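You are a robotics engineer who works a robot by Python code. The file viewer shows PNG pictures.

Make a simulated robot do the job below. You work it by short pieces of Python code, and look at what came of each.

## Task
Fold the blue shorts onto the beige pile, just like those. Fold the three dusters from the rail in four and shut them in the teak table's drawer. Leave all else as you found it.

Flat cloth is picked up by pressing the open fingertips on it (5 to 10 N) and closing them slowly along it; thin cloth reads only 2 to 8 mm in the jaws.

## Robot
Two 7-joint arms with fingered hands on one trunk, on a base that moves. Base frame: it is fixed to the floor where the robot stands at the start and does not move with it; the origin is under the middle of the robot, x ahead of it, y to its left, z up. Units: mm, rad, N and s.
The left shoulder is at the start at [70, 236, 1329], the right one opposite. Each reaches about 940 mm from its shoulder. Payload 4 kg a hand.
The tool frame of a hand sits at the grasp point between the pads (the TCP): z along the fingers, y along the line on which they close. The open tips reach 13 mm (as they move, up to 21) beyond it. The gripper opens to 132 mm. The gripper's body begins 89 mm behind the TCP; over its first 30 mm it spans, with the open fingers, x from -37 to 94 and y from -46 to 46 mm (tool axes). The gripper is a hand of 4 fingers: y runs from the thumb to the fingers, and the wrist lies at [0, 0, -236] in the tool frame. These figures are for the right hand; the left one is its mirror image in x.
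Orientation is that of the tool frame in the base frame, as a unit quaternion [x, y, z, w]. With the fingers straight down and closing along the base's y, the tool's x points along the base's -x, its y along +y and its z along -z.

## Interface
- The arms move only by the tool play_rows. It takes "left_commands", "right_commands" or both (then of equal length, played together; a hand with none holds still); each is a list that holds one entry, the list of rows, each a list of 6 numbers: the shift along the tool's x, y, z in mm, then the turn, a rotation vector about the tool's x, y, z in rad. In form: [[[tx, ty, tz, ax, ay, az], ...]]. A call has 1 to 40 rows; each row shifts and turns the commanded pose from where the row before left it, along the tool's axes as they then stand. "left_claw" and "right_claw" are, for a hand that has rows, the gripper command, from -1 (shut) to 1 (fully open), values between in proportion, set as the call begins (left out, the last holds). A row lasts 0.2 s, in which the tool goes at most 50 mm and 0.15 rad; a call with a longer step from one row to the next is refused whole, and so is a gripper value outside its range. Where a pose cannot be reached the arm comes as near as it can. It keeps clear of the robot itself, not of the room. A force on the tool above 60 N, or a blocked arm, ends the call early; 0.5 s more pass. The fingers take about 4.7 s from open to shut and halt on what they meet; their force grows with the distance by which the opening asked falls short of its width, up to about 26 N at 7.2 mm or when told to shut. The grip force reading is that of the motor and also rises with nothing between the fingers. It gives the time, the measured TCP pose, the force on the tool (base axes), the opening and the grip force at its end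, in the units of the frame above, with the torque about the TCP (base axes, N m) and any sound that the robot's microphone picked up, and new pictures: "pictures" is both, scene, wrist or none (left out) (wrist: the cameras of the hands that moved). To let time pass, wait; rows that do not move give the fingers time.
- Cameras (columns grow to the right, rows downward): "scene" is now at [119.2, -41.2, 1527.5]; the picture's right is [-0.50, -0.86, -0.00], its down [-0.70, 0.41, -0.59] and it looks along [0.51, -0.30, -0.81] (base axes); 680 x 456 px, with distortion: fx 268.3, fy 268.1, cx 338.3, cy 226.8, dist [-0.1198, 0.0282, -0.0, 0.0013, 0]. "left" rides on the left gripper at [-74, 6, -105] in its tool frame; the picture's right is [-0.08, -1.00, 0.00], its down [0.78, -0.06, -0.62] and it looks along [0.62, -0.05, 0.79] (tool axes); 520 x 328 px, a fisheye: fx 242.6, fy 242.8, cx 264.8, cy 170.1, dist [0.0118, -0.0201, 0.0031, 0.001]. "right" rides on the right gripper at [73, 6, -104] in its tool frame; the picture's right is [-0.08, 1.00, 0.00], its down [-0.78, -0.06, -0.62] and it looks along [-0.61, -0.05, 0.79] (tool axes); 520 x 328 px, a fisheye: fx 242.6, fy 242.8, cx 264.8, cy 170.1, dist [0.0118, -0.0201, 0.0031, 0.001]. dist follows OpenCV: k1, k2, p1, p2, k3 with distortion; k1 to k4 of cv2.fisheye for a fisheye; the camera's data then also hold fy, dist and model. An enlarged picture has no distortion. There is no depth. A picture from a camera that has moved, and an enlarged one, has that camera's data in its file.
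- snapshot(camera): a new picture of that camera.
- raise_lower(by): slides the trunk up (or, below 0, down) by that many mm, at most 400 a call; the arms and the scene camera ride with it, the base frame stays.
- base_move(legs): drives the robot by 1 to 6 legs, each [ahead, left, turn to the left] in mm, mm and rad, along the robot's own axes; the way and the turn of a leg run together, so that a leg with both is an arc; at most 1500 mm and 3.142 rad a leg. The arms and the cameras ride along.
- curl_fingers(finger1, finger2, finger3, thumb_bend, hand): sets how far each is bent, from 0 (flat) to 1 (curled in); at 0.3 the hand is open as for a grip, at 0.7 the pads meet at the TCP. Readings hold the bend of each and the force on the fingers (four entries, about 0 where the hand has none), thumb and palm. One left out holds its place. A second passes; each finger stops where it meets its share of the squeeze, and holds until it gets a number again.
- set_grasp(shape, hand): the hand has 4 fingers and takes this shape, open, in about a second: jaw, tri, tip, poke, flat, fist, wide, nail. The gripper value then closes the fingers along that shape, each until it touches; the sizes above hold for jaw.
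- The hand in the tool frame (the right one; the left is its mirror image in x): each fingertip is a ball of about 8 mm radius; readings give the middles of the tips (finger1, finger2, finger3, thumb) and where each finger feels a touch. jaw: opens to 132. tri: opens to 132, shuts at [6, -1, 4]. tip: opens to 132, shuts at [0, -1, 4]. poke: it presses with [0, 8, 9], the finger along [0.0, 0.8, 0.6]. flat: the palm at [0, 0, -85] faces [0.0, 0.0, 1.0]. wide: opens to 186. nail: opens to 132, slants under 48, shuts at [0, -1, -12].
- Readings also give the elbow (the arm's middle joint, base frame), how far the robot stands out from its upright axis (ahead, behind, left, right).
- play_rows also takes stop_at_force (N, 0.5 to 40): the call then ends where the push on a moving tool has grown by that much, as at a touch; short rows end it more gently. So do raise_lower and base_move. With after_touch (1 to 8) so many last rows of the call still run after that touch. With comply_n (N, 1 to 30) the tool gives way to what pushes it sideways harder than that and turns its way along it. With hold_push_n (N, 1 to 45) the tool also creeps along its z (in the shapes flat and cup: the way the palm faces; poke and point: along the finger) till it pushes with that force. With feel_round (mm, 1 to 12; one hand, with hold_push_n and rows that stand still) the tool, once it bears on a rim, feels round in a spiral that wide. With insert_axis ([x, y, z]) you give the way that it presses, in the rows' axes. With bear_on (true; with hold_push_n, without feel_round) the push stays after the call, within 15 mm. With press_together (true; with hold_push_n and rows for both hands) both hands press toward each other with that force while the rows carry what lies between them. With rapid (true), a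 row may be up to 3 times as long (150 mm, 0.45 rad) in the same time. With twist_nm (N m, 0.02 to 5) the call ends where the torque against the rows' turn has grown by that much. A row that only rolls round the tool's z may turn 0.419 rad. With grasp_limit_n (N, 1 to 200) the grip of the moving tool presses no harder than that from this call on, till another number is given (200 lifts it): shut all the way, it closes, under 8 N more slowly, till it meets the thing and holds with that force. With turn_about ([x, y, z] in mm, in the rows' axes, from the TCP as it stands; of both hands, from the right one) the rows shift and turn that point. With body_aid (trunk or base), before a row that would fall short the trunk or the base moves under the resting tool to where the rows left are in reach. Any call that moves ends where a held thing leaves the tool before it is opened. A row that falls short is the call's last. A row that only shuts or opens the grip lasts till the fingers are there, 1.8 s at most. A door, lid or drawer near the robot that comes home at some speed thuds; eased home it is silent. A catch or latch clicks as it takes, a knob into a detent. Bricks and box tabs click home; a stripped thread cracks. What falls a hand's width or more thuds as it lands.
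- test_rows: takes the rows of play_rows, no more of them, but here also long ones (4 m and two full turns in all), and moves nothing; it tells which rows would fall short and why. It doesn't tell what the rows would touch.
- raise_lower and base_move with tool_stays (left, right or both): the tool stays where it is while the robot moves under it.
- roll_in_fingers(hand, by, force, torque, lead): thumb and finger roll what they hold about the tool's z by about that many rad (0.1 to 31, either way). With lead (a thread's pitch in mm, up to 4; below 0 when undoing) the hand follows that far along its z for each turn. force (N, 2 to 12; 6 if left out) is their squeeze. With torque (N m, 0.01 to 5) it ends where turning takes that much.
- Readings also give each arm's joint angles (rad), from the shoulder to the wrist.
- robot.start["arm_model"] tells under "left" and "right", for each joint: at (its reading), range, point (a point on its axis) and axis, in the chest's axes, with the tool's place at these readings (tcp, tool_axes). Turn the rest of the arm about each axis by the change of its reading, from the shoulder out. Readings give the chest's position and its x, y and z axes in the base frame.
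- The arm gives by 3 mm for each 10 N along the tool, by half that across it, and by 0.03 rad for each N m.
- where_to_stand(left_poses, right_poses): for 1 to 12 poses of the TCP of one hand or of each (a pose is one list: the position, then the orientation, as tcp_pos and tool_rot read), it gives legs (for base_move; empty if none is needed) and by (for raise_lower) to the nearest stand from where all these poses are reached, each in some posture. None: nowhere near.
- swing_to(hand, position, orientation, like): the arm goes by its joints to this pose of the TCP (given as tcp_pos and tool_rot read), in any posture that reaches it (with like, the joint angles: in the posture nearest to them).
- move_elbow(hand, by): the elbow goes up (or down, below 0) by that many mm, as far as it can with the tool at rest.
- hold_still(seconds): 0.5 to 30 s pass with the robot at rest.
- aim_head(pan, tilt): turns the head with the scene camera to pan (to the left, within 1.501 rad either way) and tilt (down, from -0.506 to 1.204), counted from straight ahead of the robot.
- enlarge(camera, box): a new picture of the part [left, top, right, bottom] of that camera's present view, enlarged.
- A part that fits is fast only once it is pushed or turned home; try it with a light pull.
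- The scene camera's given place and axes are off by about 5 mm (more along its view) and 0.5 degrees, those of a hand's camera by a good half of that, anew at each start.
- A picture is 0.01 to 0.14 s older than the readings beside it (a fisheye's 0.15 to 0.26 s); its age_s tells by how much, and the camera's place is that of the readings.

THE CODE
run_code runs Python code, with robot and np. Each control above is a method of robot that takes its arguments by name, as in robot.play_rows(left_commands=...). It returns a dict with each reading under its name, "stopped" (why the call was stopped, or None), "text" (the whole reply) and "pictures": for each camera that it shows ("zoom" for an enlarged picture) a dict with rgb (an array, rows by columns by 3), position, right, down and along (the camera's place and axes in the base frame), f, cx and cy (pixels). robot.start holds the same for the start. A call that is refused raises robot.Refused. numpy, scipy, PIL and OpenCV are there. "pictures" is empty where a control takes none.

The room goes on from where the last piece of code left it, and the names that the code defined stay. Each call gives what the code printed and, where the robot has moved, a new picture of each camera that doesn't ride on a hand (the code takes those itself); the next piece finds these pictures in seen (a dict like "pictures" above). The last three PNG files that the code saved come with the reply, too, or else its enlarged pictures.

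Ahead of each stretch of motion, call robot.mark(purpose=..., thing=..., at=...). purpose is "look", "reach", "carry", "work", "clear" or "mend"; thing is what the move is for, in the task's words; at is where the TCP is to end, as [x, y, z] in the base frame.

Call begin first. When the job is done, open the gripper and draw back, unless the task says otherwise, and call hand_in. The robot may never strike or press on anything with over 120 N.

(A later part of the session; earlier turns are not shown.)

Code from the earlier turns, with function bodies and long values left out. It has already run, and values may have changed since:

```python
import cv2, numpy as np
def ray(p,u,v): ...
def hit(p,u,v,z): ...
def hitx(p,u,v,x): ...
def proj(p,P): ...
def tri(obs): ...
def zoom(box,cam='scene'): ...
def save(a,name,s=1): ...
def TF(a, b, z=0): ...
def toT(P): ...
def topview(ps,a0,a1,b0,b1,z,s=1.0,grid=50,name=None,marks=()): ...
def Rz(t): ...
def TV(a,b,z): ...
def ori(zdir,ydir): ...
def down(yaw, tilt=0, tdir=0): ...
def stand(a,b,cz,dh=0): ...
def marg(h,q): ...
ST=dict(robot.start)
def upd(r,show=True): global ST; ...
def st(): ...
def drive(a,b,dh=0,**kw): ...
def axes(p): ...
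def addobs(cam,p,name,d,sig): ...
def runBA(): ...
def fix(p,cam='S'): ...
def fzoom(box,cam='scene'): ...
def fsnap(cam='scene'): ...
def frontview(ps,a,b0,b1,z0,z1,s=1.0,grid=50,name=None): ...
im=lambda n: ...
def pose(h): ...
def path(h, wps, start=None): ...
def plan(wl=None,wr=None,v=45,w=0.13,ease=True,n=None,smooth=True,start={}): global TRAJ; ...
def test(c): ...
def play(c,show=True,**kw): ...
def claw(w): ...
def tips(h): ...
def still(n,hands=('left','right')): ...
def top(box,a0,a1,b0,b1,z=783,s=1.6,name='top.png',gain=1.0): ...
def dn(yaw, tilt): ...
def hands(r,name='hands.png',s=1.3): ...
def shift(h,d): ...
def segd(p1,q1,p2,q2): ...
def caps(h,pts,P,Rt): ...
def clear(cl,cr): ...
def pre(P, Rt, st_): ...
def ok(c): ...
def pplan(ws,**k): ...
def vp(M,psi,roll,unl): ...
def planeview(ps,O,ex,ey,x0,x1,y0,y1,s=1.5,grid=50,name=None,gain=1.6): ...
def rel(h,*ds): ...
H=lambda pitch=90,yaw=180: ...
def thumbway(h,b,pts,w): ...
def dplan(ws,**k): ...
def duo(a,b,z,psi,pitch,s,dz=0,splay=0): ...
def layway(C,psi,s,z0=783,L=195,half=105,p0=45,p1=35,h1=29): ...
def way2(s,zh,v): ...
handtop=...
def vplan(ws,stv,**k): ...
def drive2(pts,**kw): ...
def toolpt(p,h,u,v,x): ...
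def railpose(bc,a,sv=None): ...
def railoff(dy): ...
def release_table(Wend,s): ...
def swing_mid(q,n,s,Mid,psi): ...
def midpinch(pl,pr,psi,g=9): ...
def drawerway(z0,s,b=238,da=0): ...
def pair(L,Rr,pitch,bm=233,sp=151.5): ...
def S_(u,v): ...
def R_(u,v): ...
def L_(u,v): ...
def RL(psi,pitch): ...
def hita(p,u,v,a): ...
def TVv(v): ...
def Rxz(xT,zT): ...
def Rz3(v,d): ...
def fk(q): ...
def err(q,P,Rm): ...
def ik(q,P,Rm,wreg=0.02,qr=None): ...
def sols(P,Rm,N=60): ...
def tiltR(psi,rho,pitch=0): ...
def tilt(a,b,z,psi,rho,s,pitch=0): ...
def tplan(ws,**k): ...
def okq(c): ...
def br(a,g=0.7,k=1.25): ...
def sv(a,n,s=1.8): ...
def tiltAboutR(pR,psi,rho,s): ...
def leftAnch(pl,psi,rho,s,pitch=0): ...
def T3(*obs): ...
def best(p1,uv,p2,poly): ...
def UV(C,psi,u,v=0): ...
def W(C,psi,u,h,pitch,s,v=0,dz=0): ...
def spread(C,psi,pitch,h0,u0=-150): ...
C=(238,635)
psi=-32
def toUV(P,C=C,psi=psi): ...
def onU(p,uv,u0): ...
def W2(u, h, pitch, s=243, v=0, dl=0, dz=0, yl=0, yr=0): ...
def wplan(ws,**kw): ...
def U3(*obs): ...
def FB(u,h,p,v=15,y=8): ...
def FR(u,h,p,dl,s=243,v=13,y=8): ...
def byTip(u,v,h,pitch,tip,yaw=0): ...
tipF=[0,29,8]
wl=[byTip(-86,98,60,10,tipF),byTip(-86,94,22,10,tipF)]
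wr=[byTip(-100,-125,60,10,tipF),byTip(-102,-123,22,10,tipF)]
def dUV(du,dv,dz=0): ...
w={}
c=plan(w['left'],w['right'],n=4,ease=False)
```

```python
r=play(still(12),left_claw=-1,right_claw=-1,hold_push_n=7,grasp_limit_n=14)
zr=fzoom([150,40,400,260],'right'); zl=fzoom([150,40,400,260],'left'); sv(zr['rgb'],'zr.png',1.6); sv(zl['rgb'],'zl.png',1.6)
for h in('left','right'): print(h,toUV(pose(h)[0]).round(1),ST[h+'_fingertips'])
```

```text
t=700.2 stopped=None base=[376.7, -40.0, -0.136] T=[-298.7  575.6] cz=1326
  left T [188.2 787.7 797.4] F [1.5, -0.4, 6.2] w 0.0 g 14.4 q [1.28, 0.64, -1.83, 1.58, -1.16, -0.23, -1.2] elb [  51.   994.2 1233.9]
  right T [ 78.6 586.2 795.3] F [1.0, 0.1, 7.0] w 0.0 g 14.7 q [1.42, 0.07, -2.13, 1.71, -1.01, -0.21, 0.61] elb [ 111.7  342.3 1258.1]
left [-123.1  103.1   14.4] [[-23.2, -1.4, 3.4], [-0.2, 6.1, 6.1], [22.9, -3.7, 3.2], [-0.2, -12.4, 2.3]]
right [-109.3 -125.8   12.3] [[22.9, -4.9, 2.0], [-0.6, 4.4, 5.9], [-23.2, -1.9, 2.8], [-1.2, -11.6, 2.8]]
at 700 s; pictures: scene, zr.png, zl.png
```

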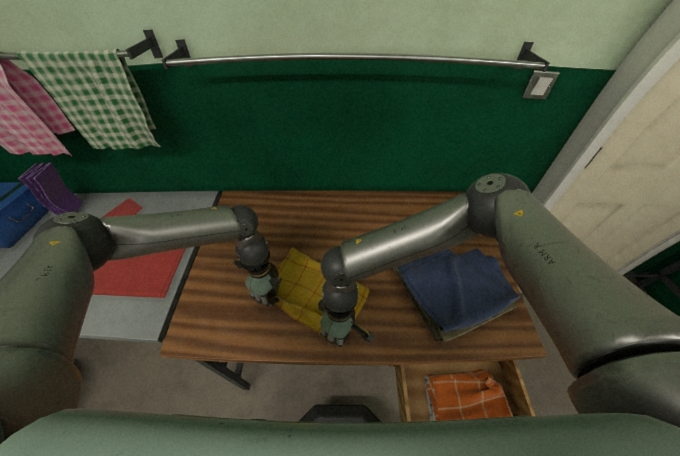

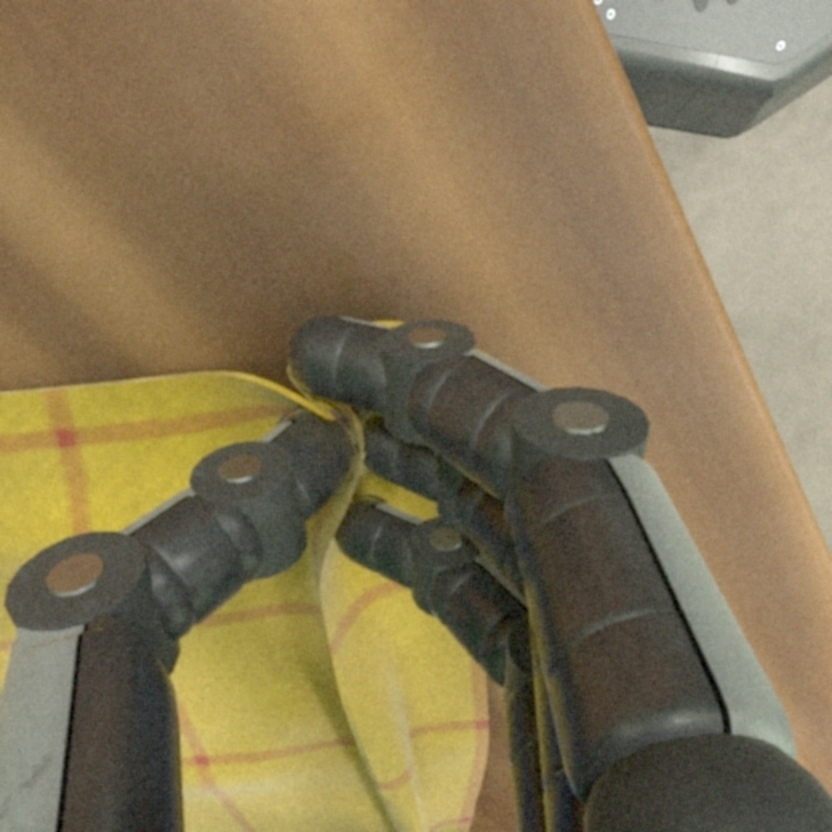

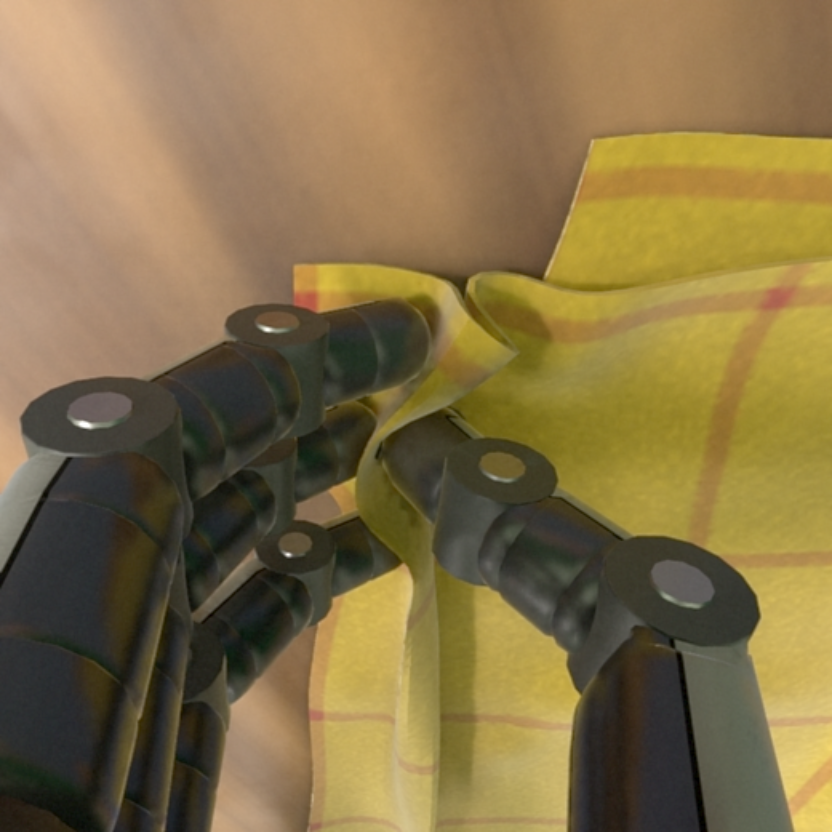

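```python
def FW(u,h,p,v=9,s=237,dl=0,dz=0): return W2(u,h,p,s,v=v,dl=dl,dz=dz)
ws=[FW(-100,45,3,-8,231,-10),FW(-50,88,8,-2,234,-6),FW(25,140,10,5,236),FW(95,170,10,9,237,0,-5),FW(150,150,10,9,237,-4,-6)]
c=wplan(ws,v=18,w=0.08)
if ok(c):
    r=play(c); upd(robot.hold_still(seconds=0.5),False)
    S,zz=top([230,200,410,350],60,520,400,880,786,1.9)
    PL=fsnap('left'); PR=fsnap('right'); save(np.hstack([br(PL['rgb'],0.8,1.1),br(PR['rgb'],0.8,1.1)]).clip(0,255),'hands.png',1.3)
    sv(zz['rgb'],'zs.png',1.6)
```

```text
21 rows: every row is in reach
t=704.8 stopped=None base=[376.7, -40.0, -0.136] T=[-298.7  575.6] cz=1327
  left T [431.3 661.3 936.3] F [-1.6, -4.0, 0.0] w 0.0 g 13.7 q [1.5, 0.01, -1.83, 0.52, -1.2, 0.19, -1.57] elb [ 115.2  784.1 1295. ]
  right T [307.6 462.4 931. ] F [3.9, 4.3, -0.5] w 0.0 g 13.9 q [1.73, 0.25, -2.12, 1.45, -1.12, 0.04, 0.2] elb [ 111.4  281.4 1365.1]
at 705 s; pictures: scene, top.png, hands.png, zs.png
```

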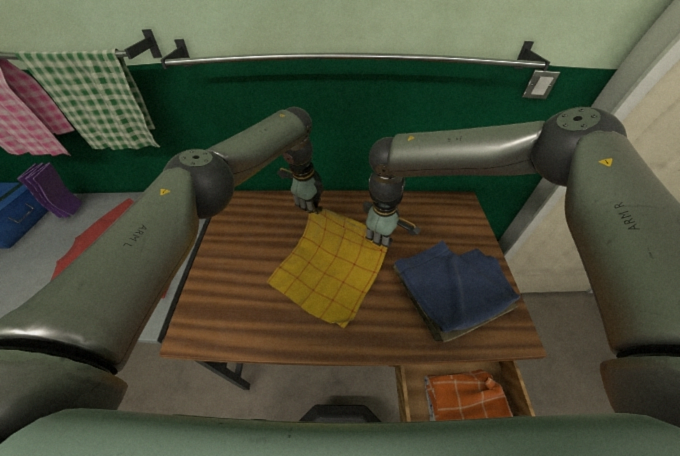

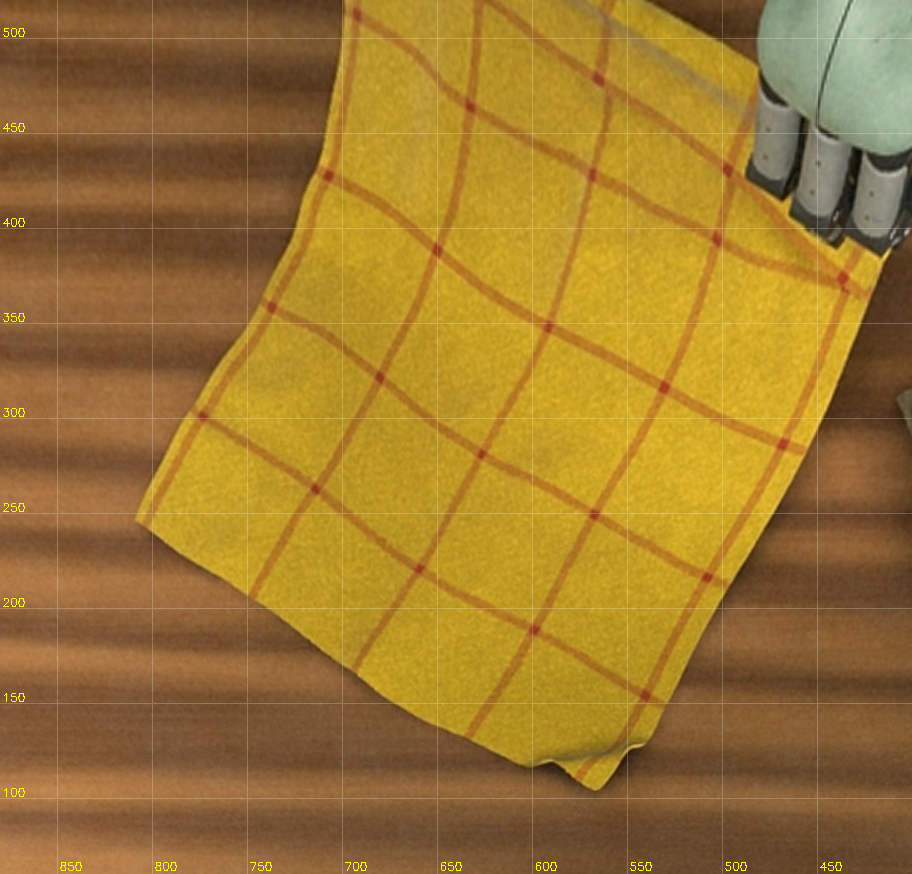

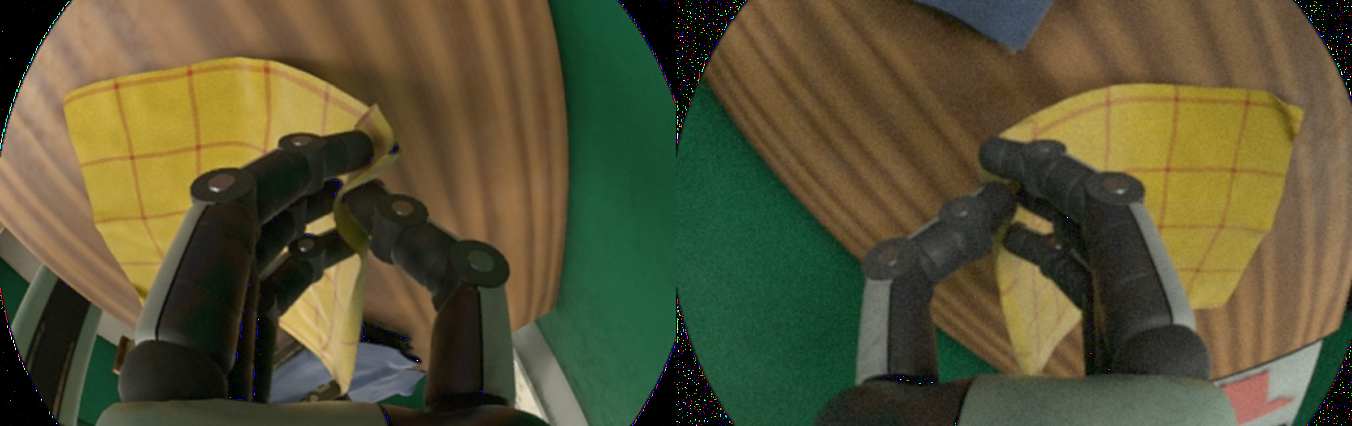

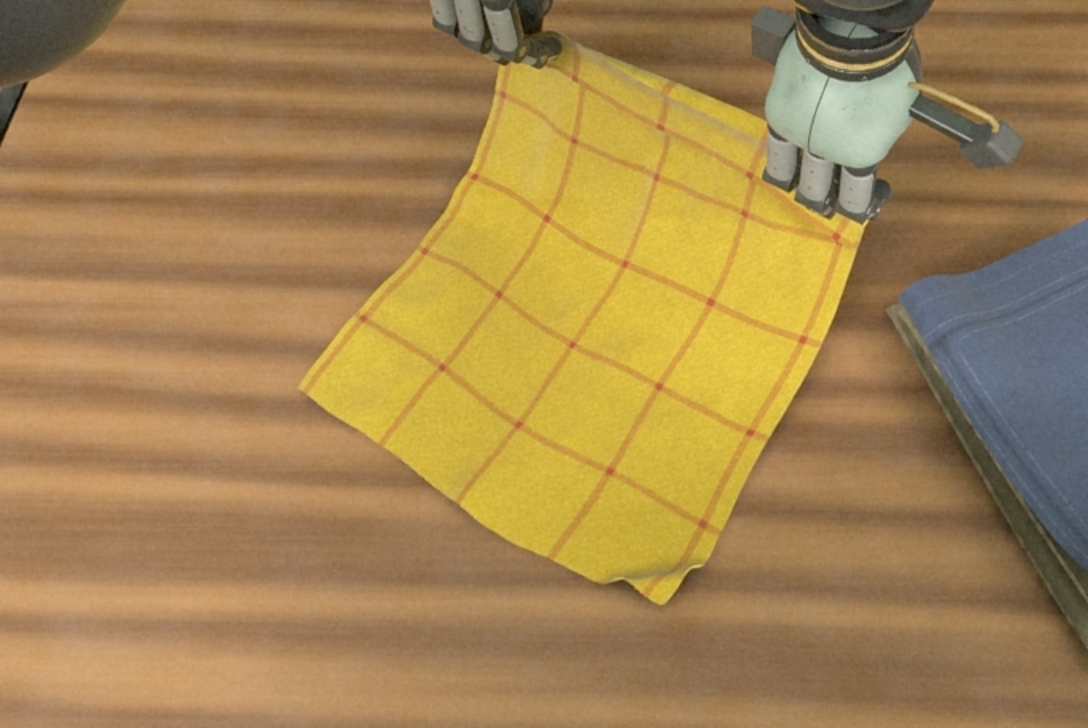

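```python
zr=fzoom([190,90,330,310],'right'); zl=fzoom([200,60,340,310],'left'); zs=fzoom([290,195,400,260])
sv(zr['rgb'],'zr.png',1.8); sv(zl['rgb'],'zl.png',1.8); sv(zs['rgb'],'zs.png',1.6)
```

```text
at 705 s; pictures: zr.png, zl.png, zs.png
```

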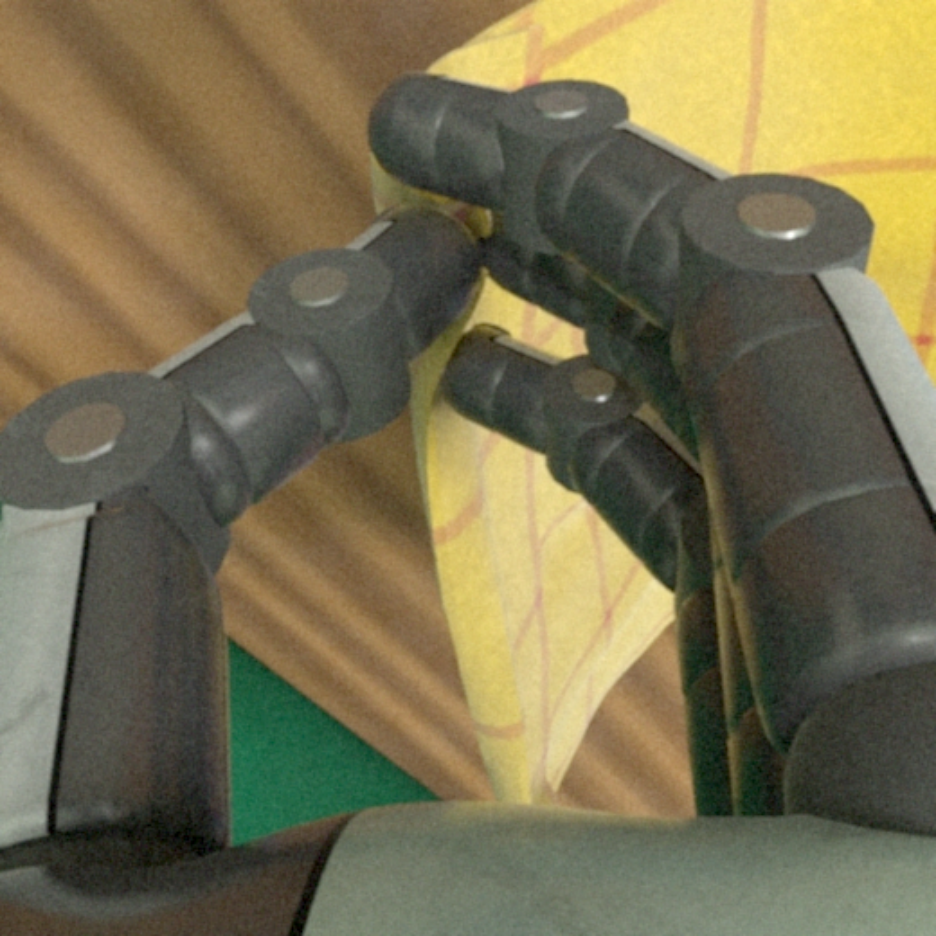

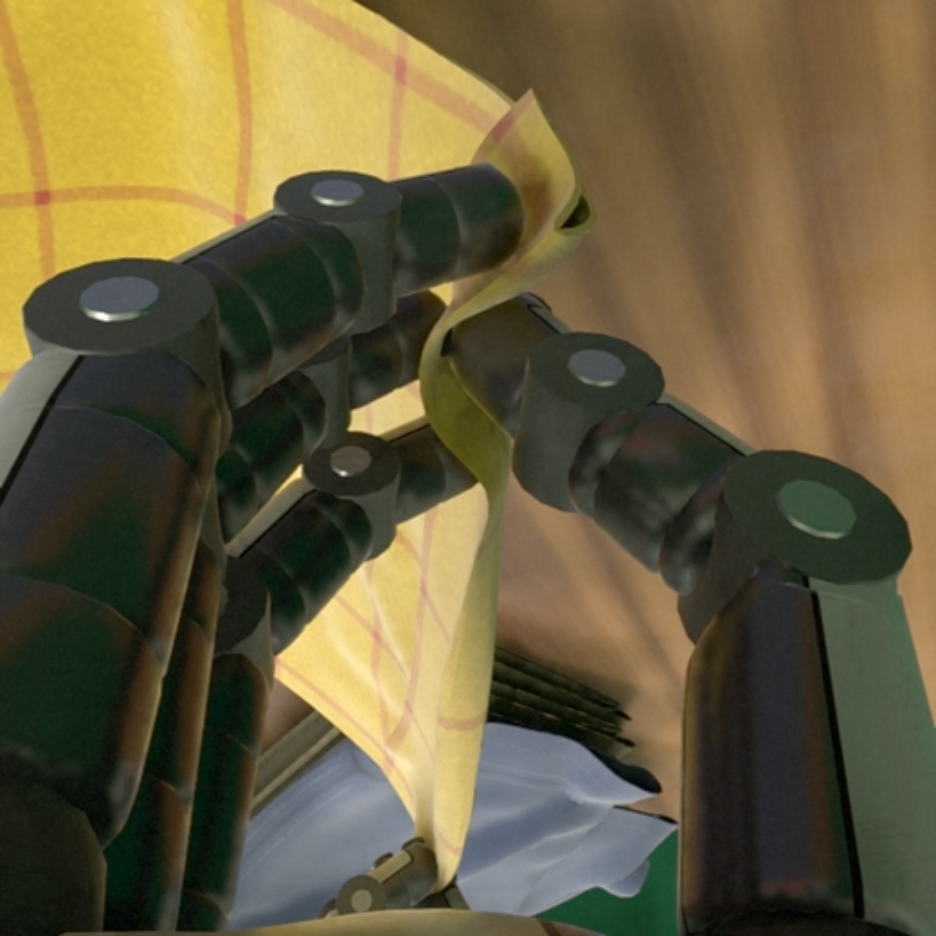

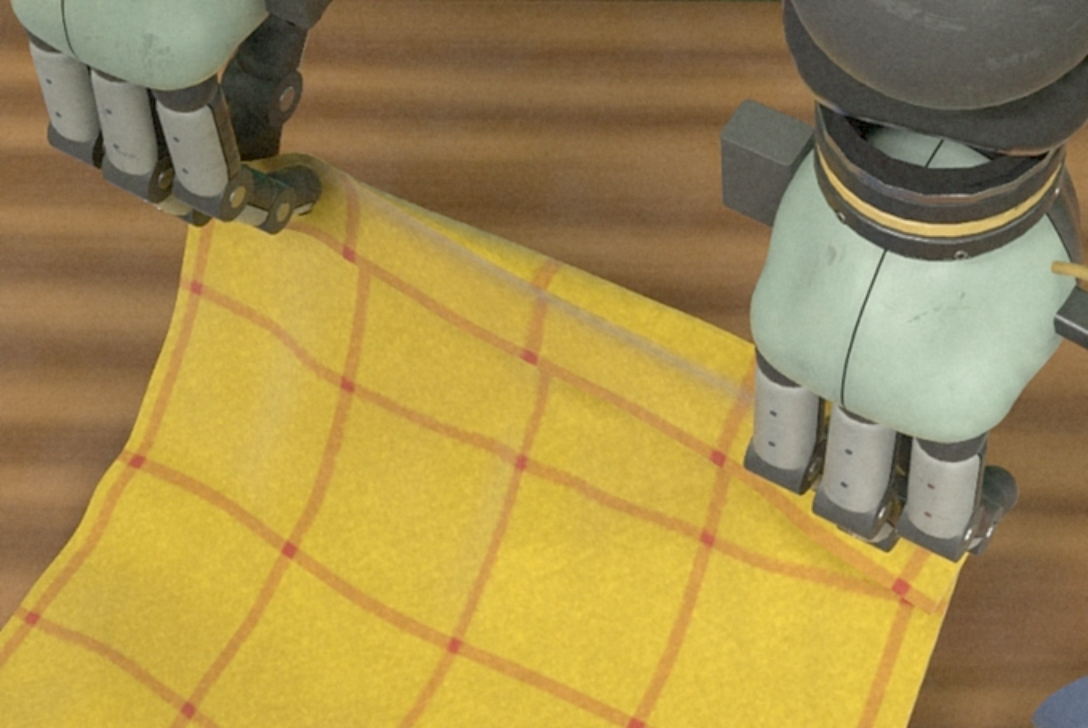

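```python
ws=[FW(128,136,6,11,233,-3,-5),FW(84,90,0,11,233,-4,-3),FW(38,52,-8,11,233,-5,-1),FW(-4,36,-16,11,233,-6,0)]
c=wplan(ws,v=13,w=0.08)
if ok(c):
    robot.mark(purpose="work",thing="yellow duster",at=[float(x) for x in ws[-1][1][0]])
    r=play(c); upd(robot.hold_still(seconds=0.5),False)
    zr=fzoom([130,40,400,300],'right'); zl=fzoom([130,40,400,300],'left'); zs=fzoom([255,225,395,340])
    sv(zr['rgb'],'zr.png',1.8); sv(zl['rgb'],'zl.png',1.8); sv(zs['rgb'],'zs.png',1.6)
```

```text
18 rows: every row is in reach
t=709.4 stopped=None base=[376.7, -40.0, -0.136] T=[-298.7  575.6] cz=1327
  left T [298.1 748.9 818.8] F [-0.8, -2.9, 0.0] w 0.0 g 14.4 q [1.36, -0.07, -2.33, 0.49, -1.29, 0.55, -1.49] elb [ 103.   765.2 1236. ]
  right T [179.2 547.1 818.3] F [2.8, 3.1, -0.2] w 0.0 g 13.6 q [1.45, 0.2, -2.07, 1.36, -0.98, 0.26, 0.18] elb [ 111.1  296.8 1271.1]
at 710 s; pictures: scene, zr.png, zl.png, zs.png
```

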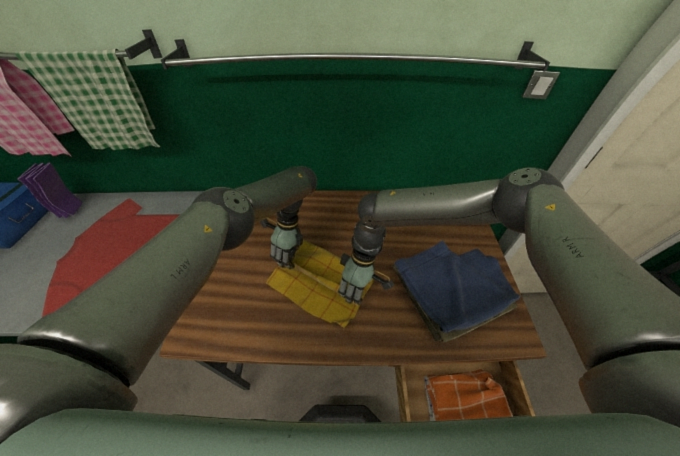

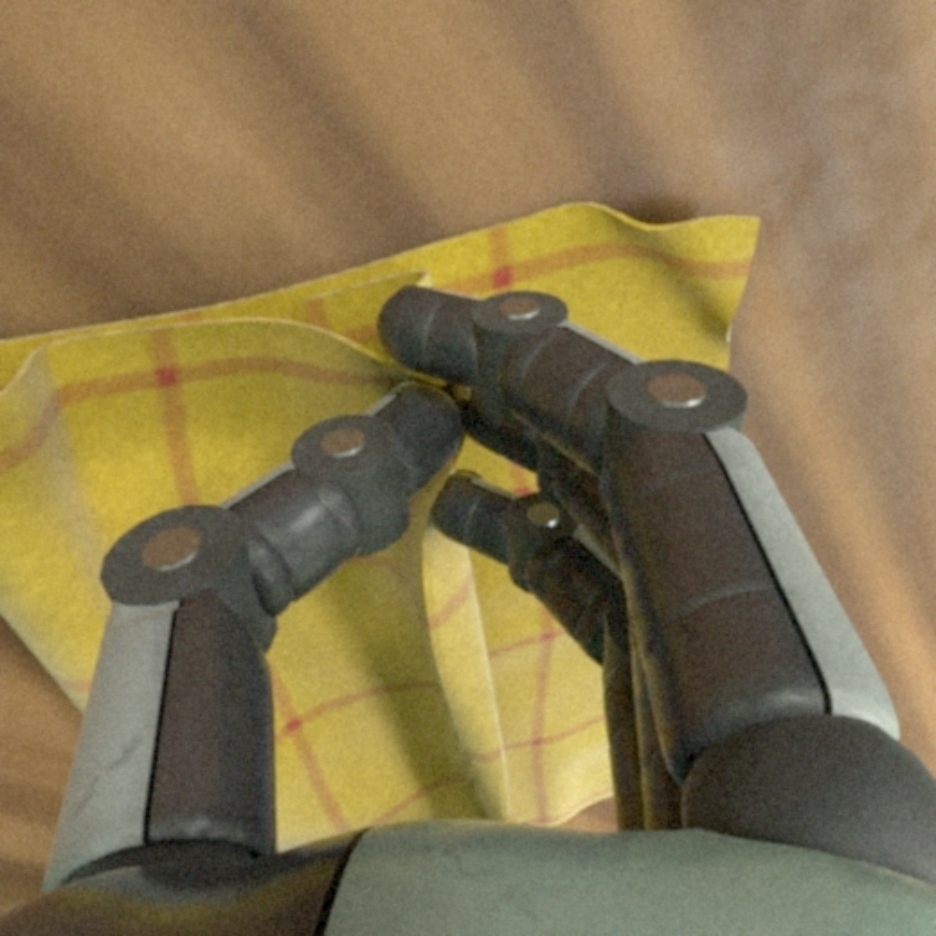

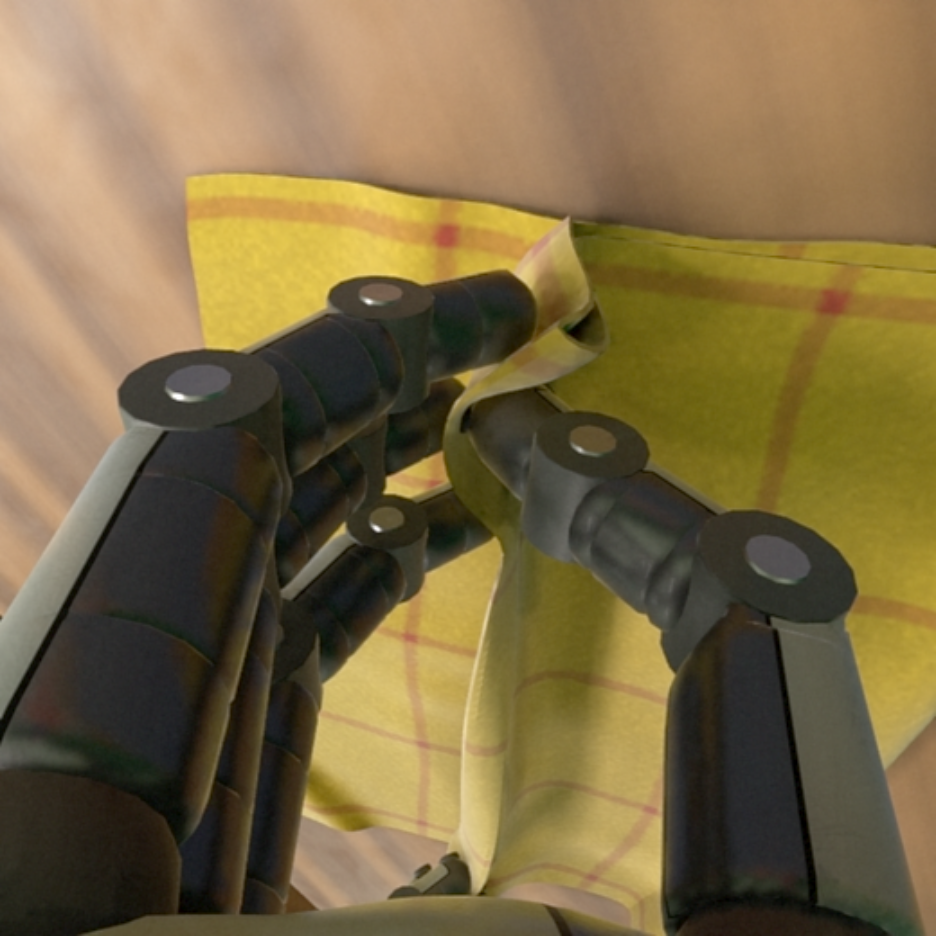

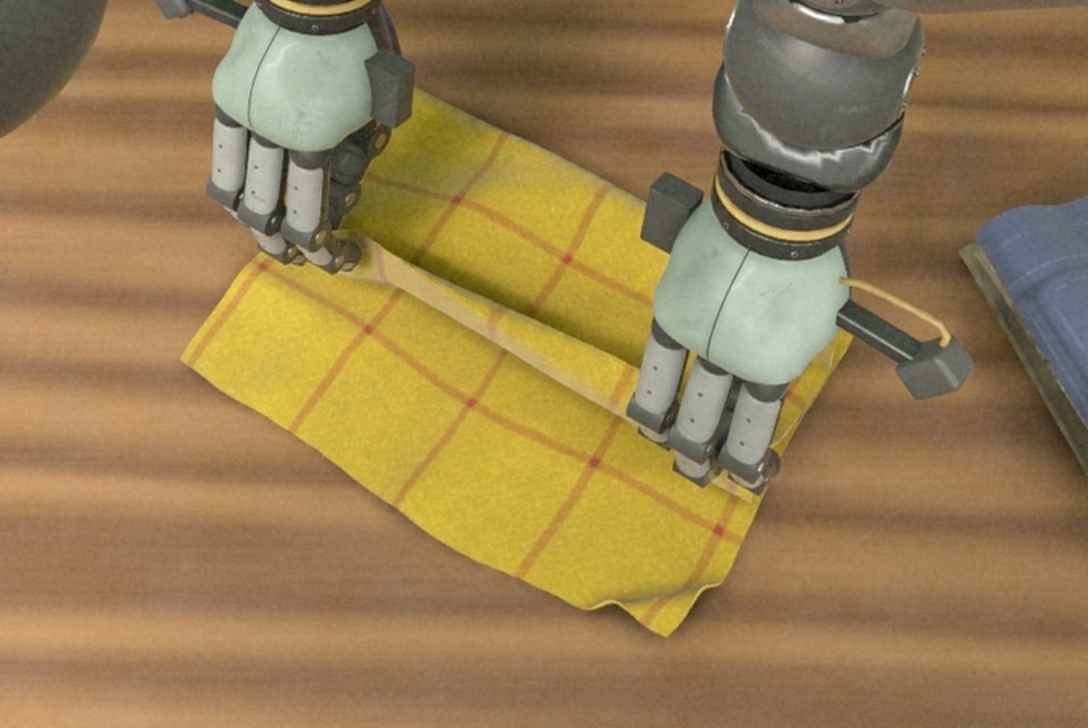

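```python
ws=[FW(22,54,-8,11,232,-5,0),FW(48,42,-2,11,232,-4,0),FW(60,19,0,11,232,-4,0)]
c=wplan(ws,v=11,w=0.08)
if ok(c):
    r=play(c); upd(robot.hold_still(seconds=0.5),False)
    zr=fzoom([130,40,400,300],'right'); zl=fzoom([130,40,400,300],'left'); zs=fzoom([255,215,395,330])
    sv(zr['rgb'],'zr.png',1.8); sv(zl['rgb'],'zl.png',1.8); sv(zs['rgb'],'zs.png',1.6)
```

```text
10 rows: every row is in reach
t=712.4 stopped=None base=[376.7, -40.0, -0.136] T=[-298.7  575.6] cz=1327
  left T [350.9 713.5 803. ] F [-0.6, -2.0, 2.7] w 0.0 g 13.9 q [1.37, 0.08, -2.09, 0.69, -1.06, 0.26, -1.4] elb [ 107.3  811.2 1241.8]
  right T [232.1 513.7 801.9] F [2.9, 2.1, 0.6] w 0.0 g 14.2 q [1.47, 0.17, -2.13, 1.35, -0.98, 0.02, 0.21] elb [ 113.7  307.4 1274.8]
at 713 s; pictures: scene, zr.png, zl.png, zs.png
```

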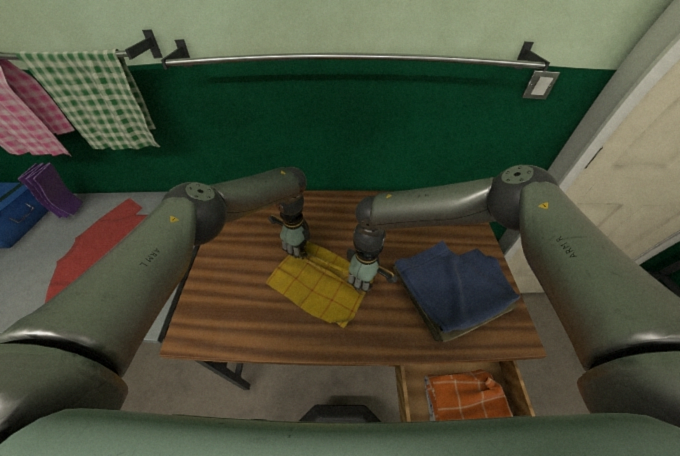

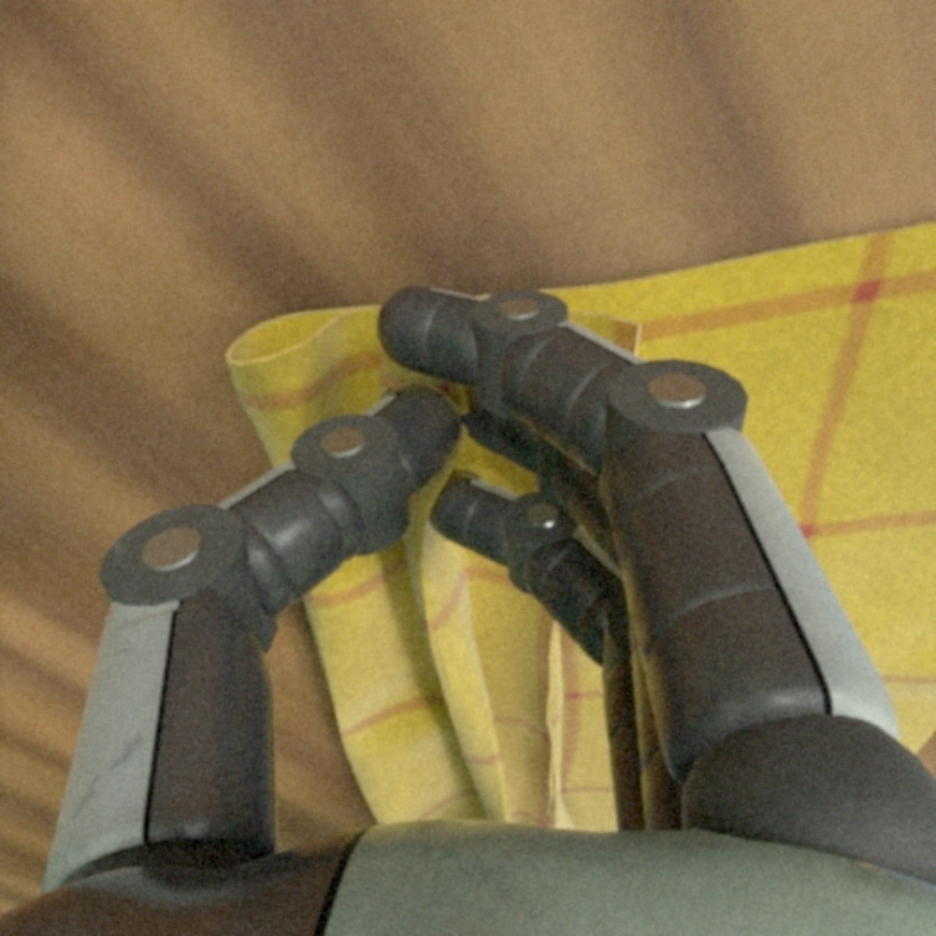

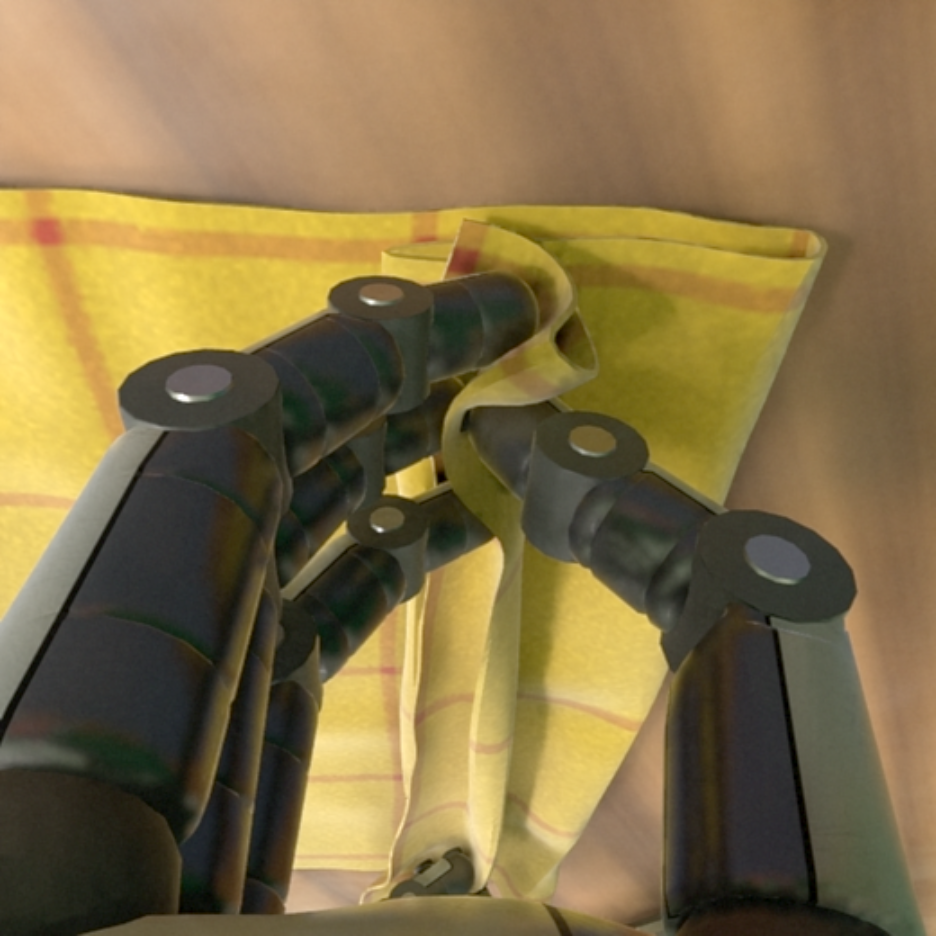

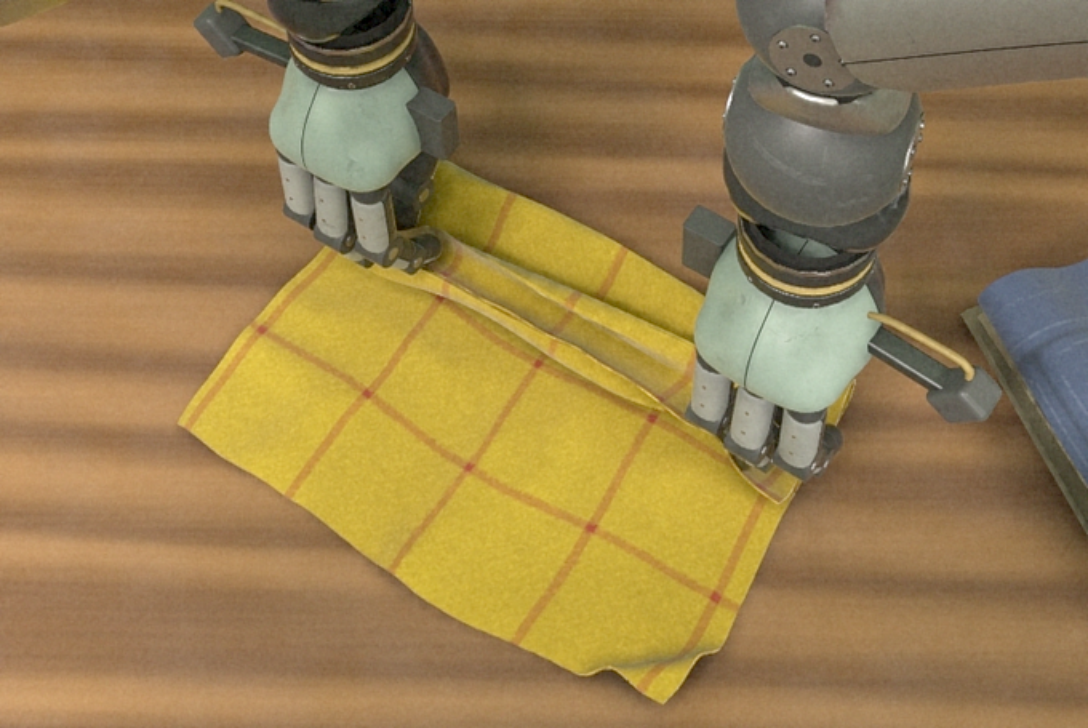

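```python
ws=[FW(52,23,-3,12,232,-4,0),FW(15,22,-6,13,232,-5,0),FW(-14,19,-6,13,232,-6,0)]
c=wplan(ws,v=9,w=0.08)
if ok(c):
    r=play(c); upd(robot.hold_still(seconds=0.5),False)
    zr=fzoom([100,40,400,300],'right'); zl=fzoom([130,40,430,300],'left')
    sv(zr['rgb'],'zr.png',1.8); sv(zl['rgb'],'zl.png',1.8)
    S,zz=top([240,215,410,345],60,520,400,880,787,1.9)
```

```text
11 rows: every row is in reach
t=715.5 stopped=None base=[376.7, -40.0, -0.136] T=[-298.7  575.6] cz=1328
  left T [289.6 755.3 802.6] F [0.5, -2.6, 2.5] w 0.0 g 14.4 q [1.4, 0.26, -2.05, 1.02, -1.13, 0.14, -1.31] elb [ 104.2  875.4 1255.9]
  right T [171.5 555.1 801.8] F [2.7, 1.8, 1.1] w 0.0 g 14.0 q [1.44, 0.16, -2.09, 1.46, -0.99, 0.01, 0.3] elb [ 112.   313.1 1265.9]
at 716 s; pictures: scene, zr.png, zl.png, top.png
```

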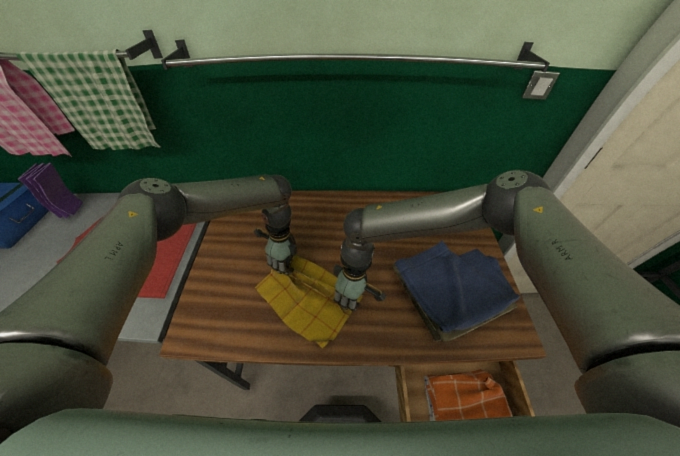

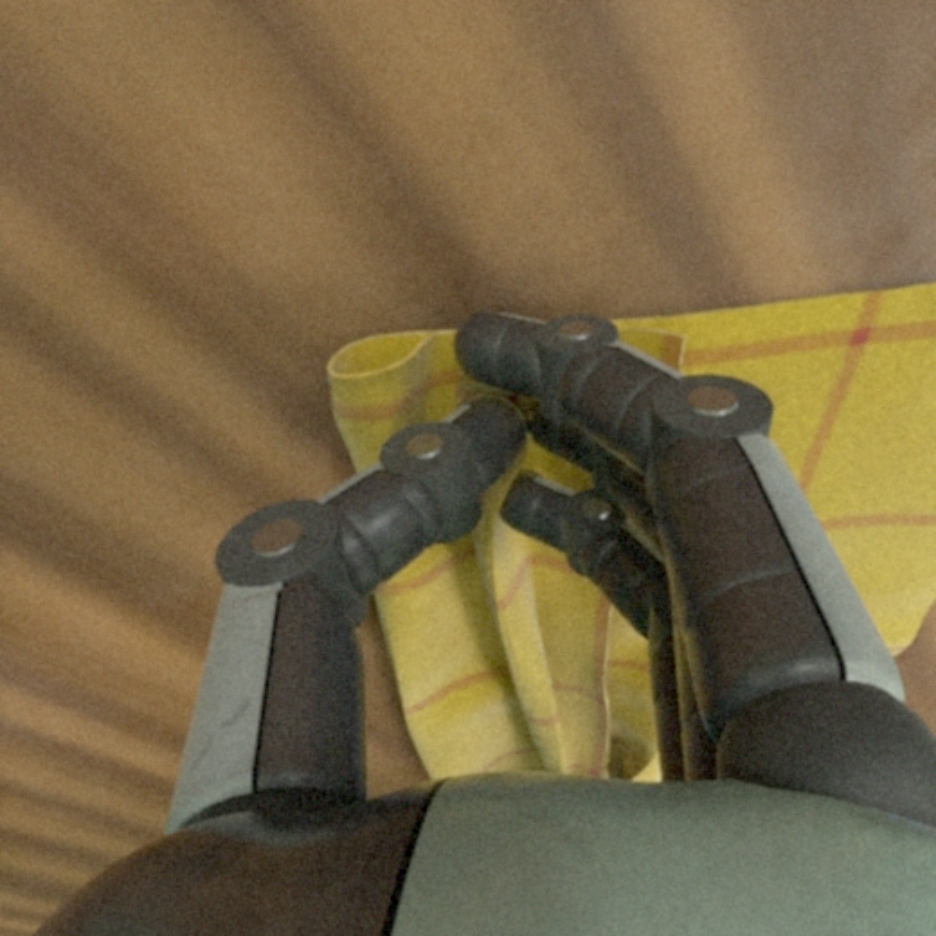

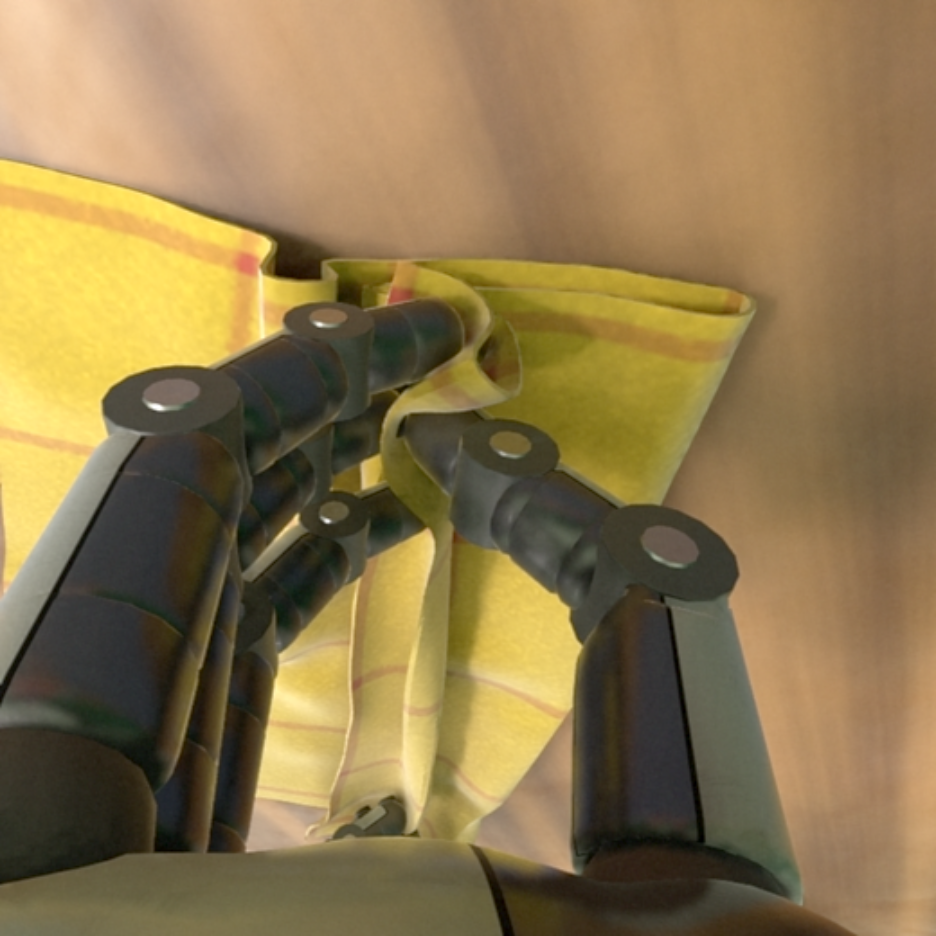

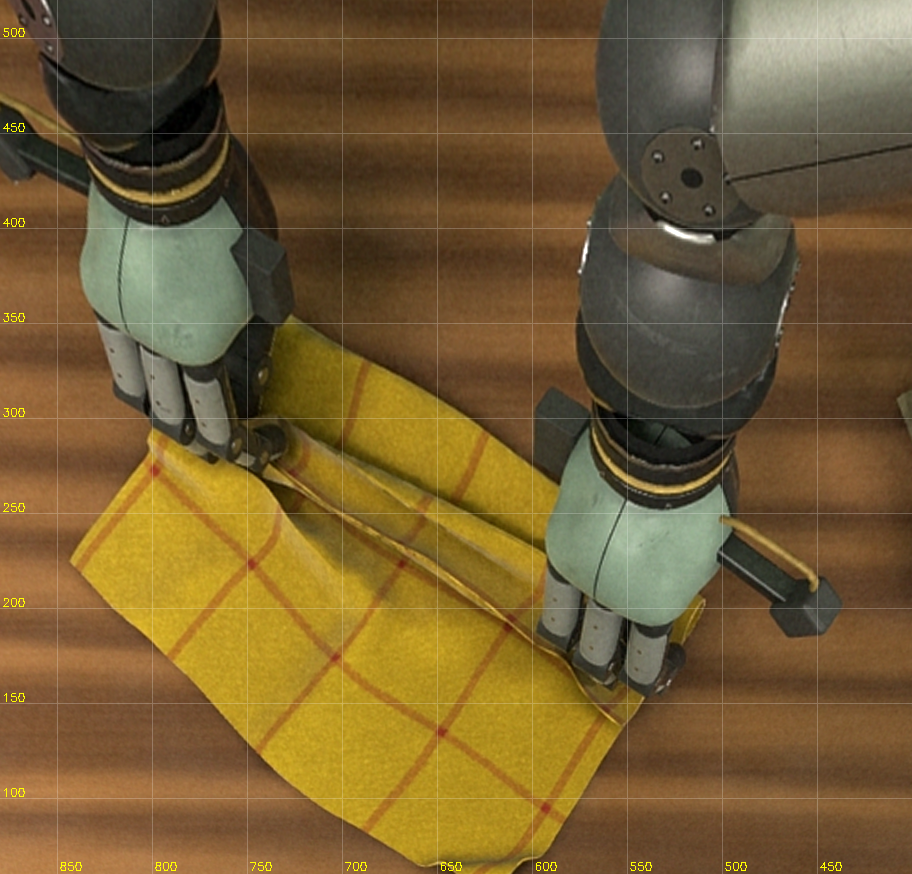

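```python
ws=[FW(-8,70,0,13,231,-4,0),FW(25,190,8,13,231,-2,-4),FW(100,200,14,13,231,0,-4),FW(160,125,25,13,231,0,-3),FW(172,55,33,13,229,0,0)]
c=wplan(ws,v=20,w=0.08)
if ok(c):
    robot.mark(purpose="mend",thing="yellow duster",at=[float(x) for x in ws[-1][1][0]])
    r=play(c); upd(robot.hold_still(seconds=0.5),False)
    S,zz=top([230,200,410,355],20,480,420,900,785,1.9)
```

```text
24 rows: every row is in reach
t=721.3 stopped=None base=[376.7, -40.0, -0.136] T=[-298.7  575.6] cz=1327
  left T [449.8 653.1 835.7] F [0.5, -1.1, 0.9] w 0.0 g 14.3 q [1.31, 0.3, -1.9, 0.98, -0.54, -0.07, -1.43] elb [  95.6  886.4 1230.9]
  right T [329.5 457.6 836.7] F [2.1, 1.7, -0.5] w 0.0 g 13.8 q [1.48, 0.11, -2.17, 1.34, -1.11, -0.51, 0.3] elb [ 114.8  329.5 1276. ]
at 722 s; pictures: scene, top.png
```

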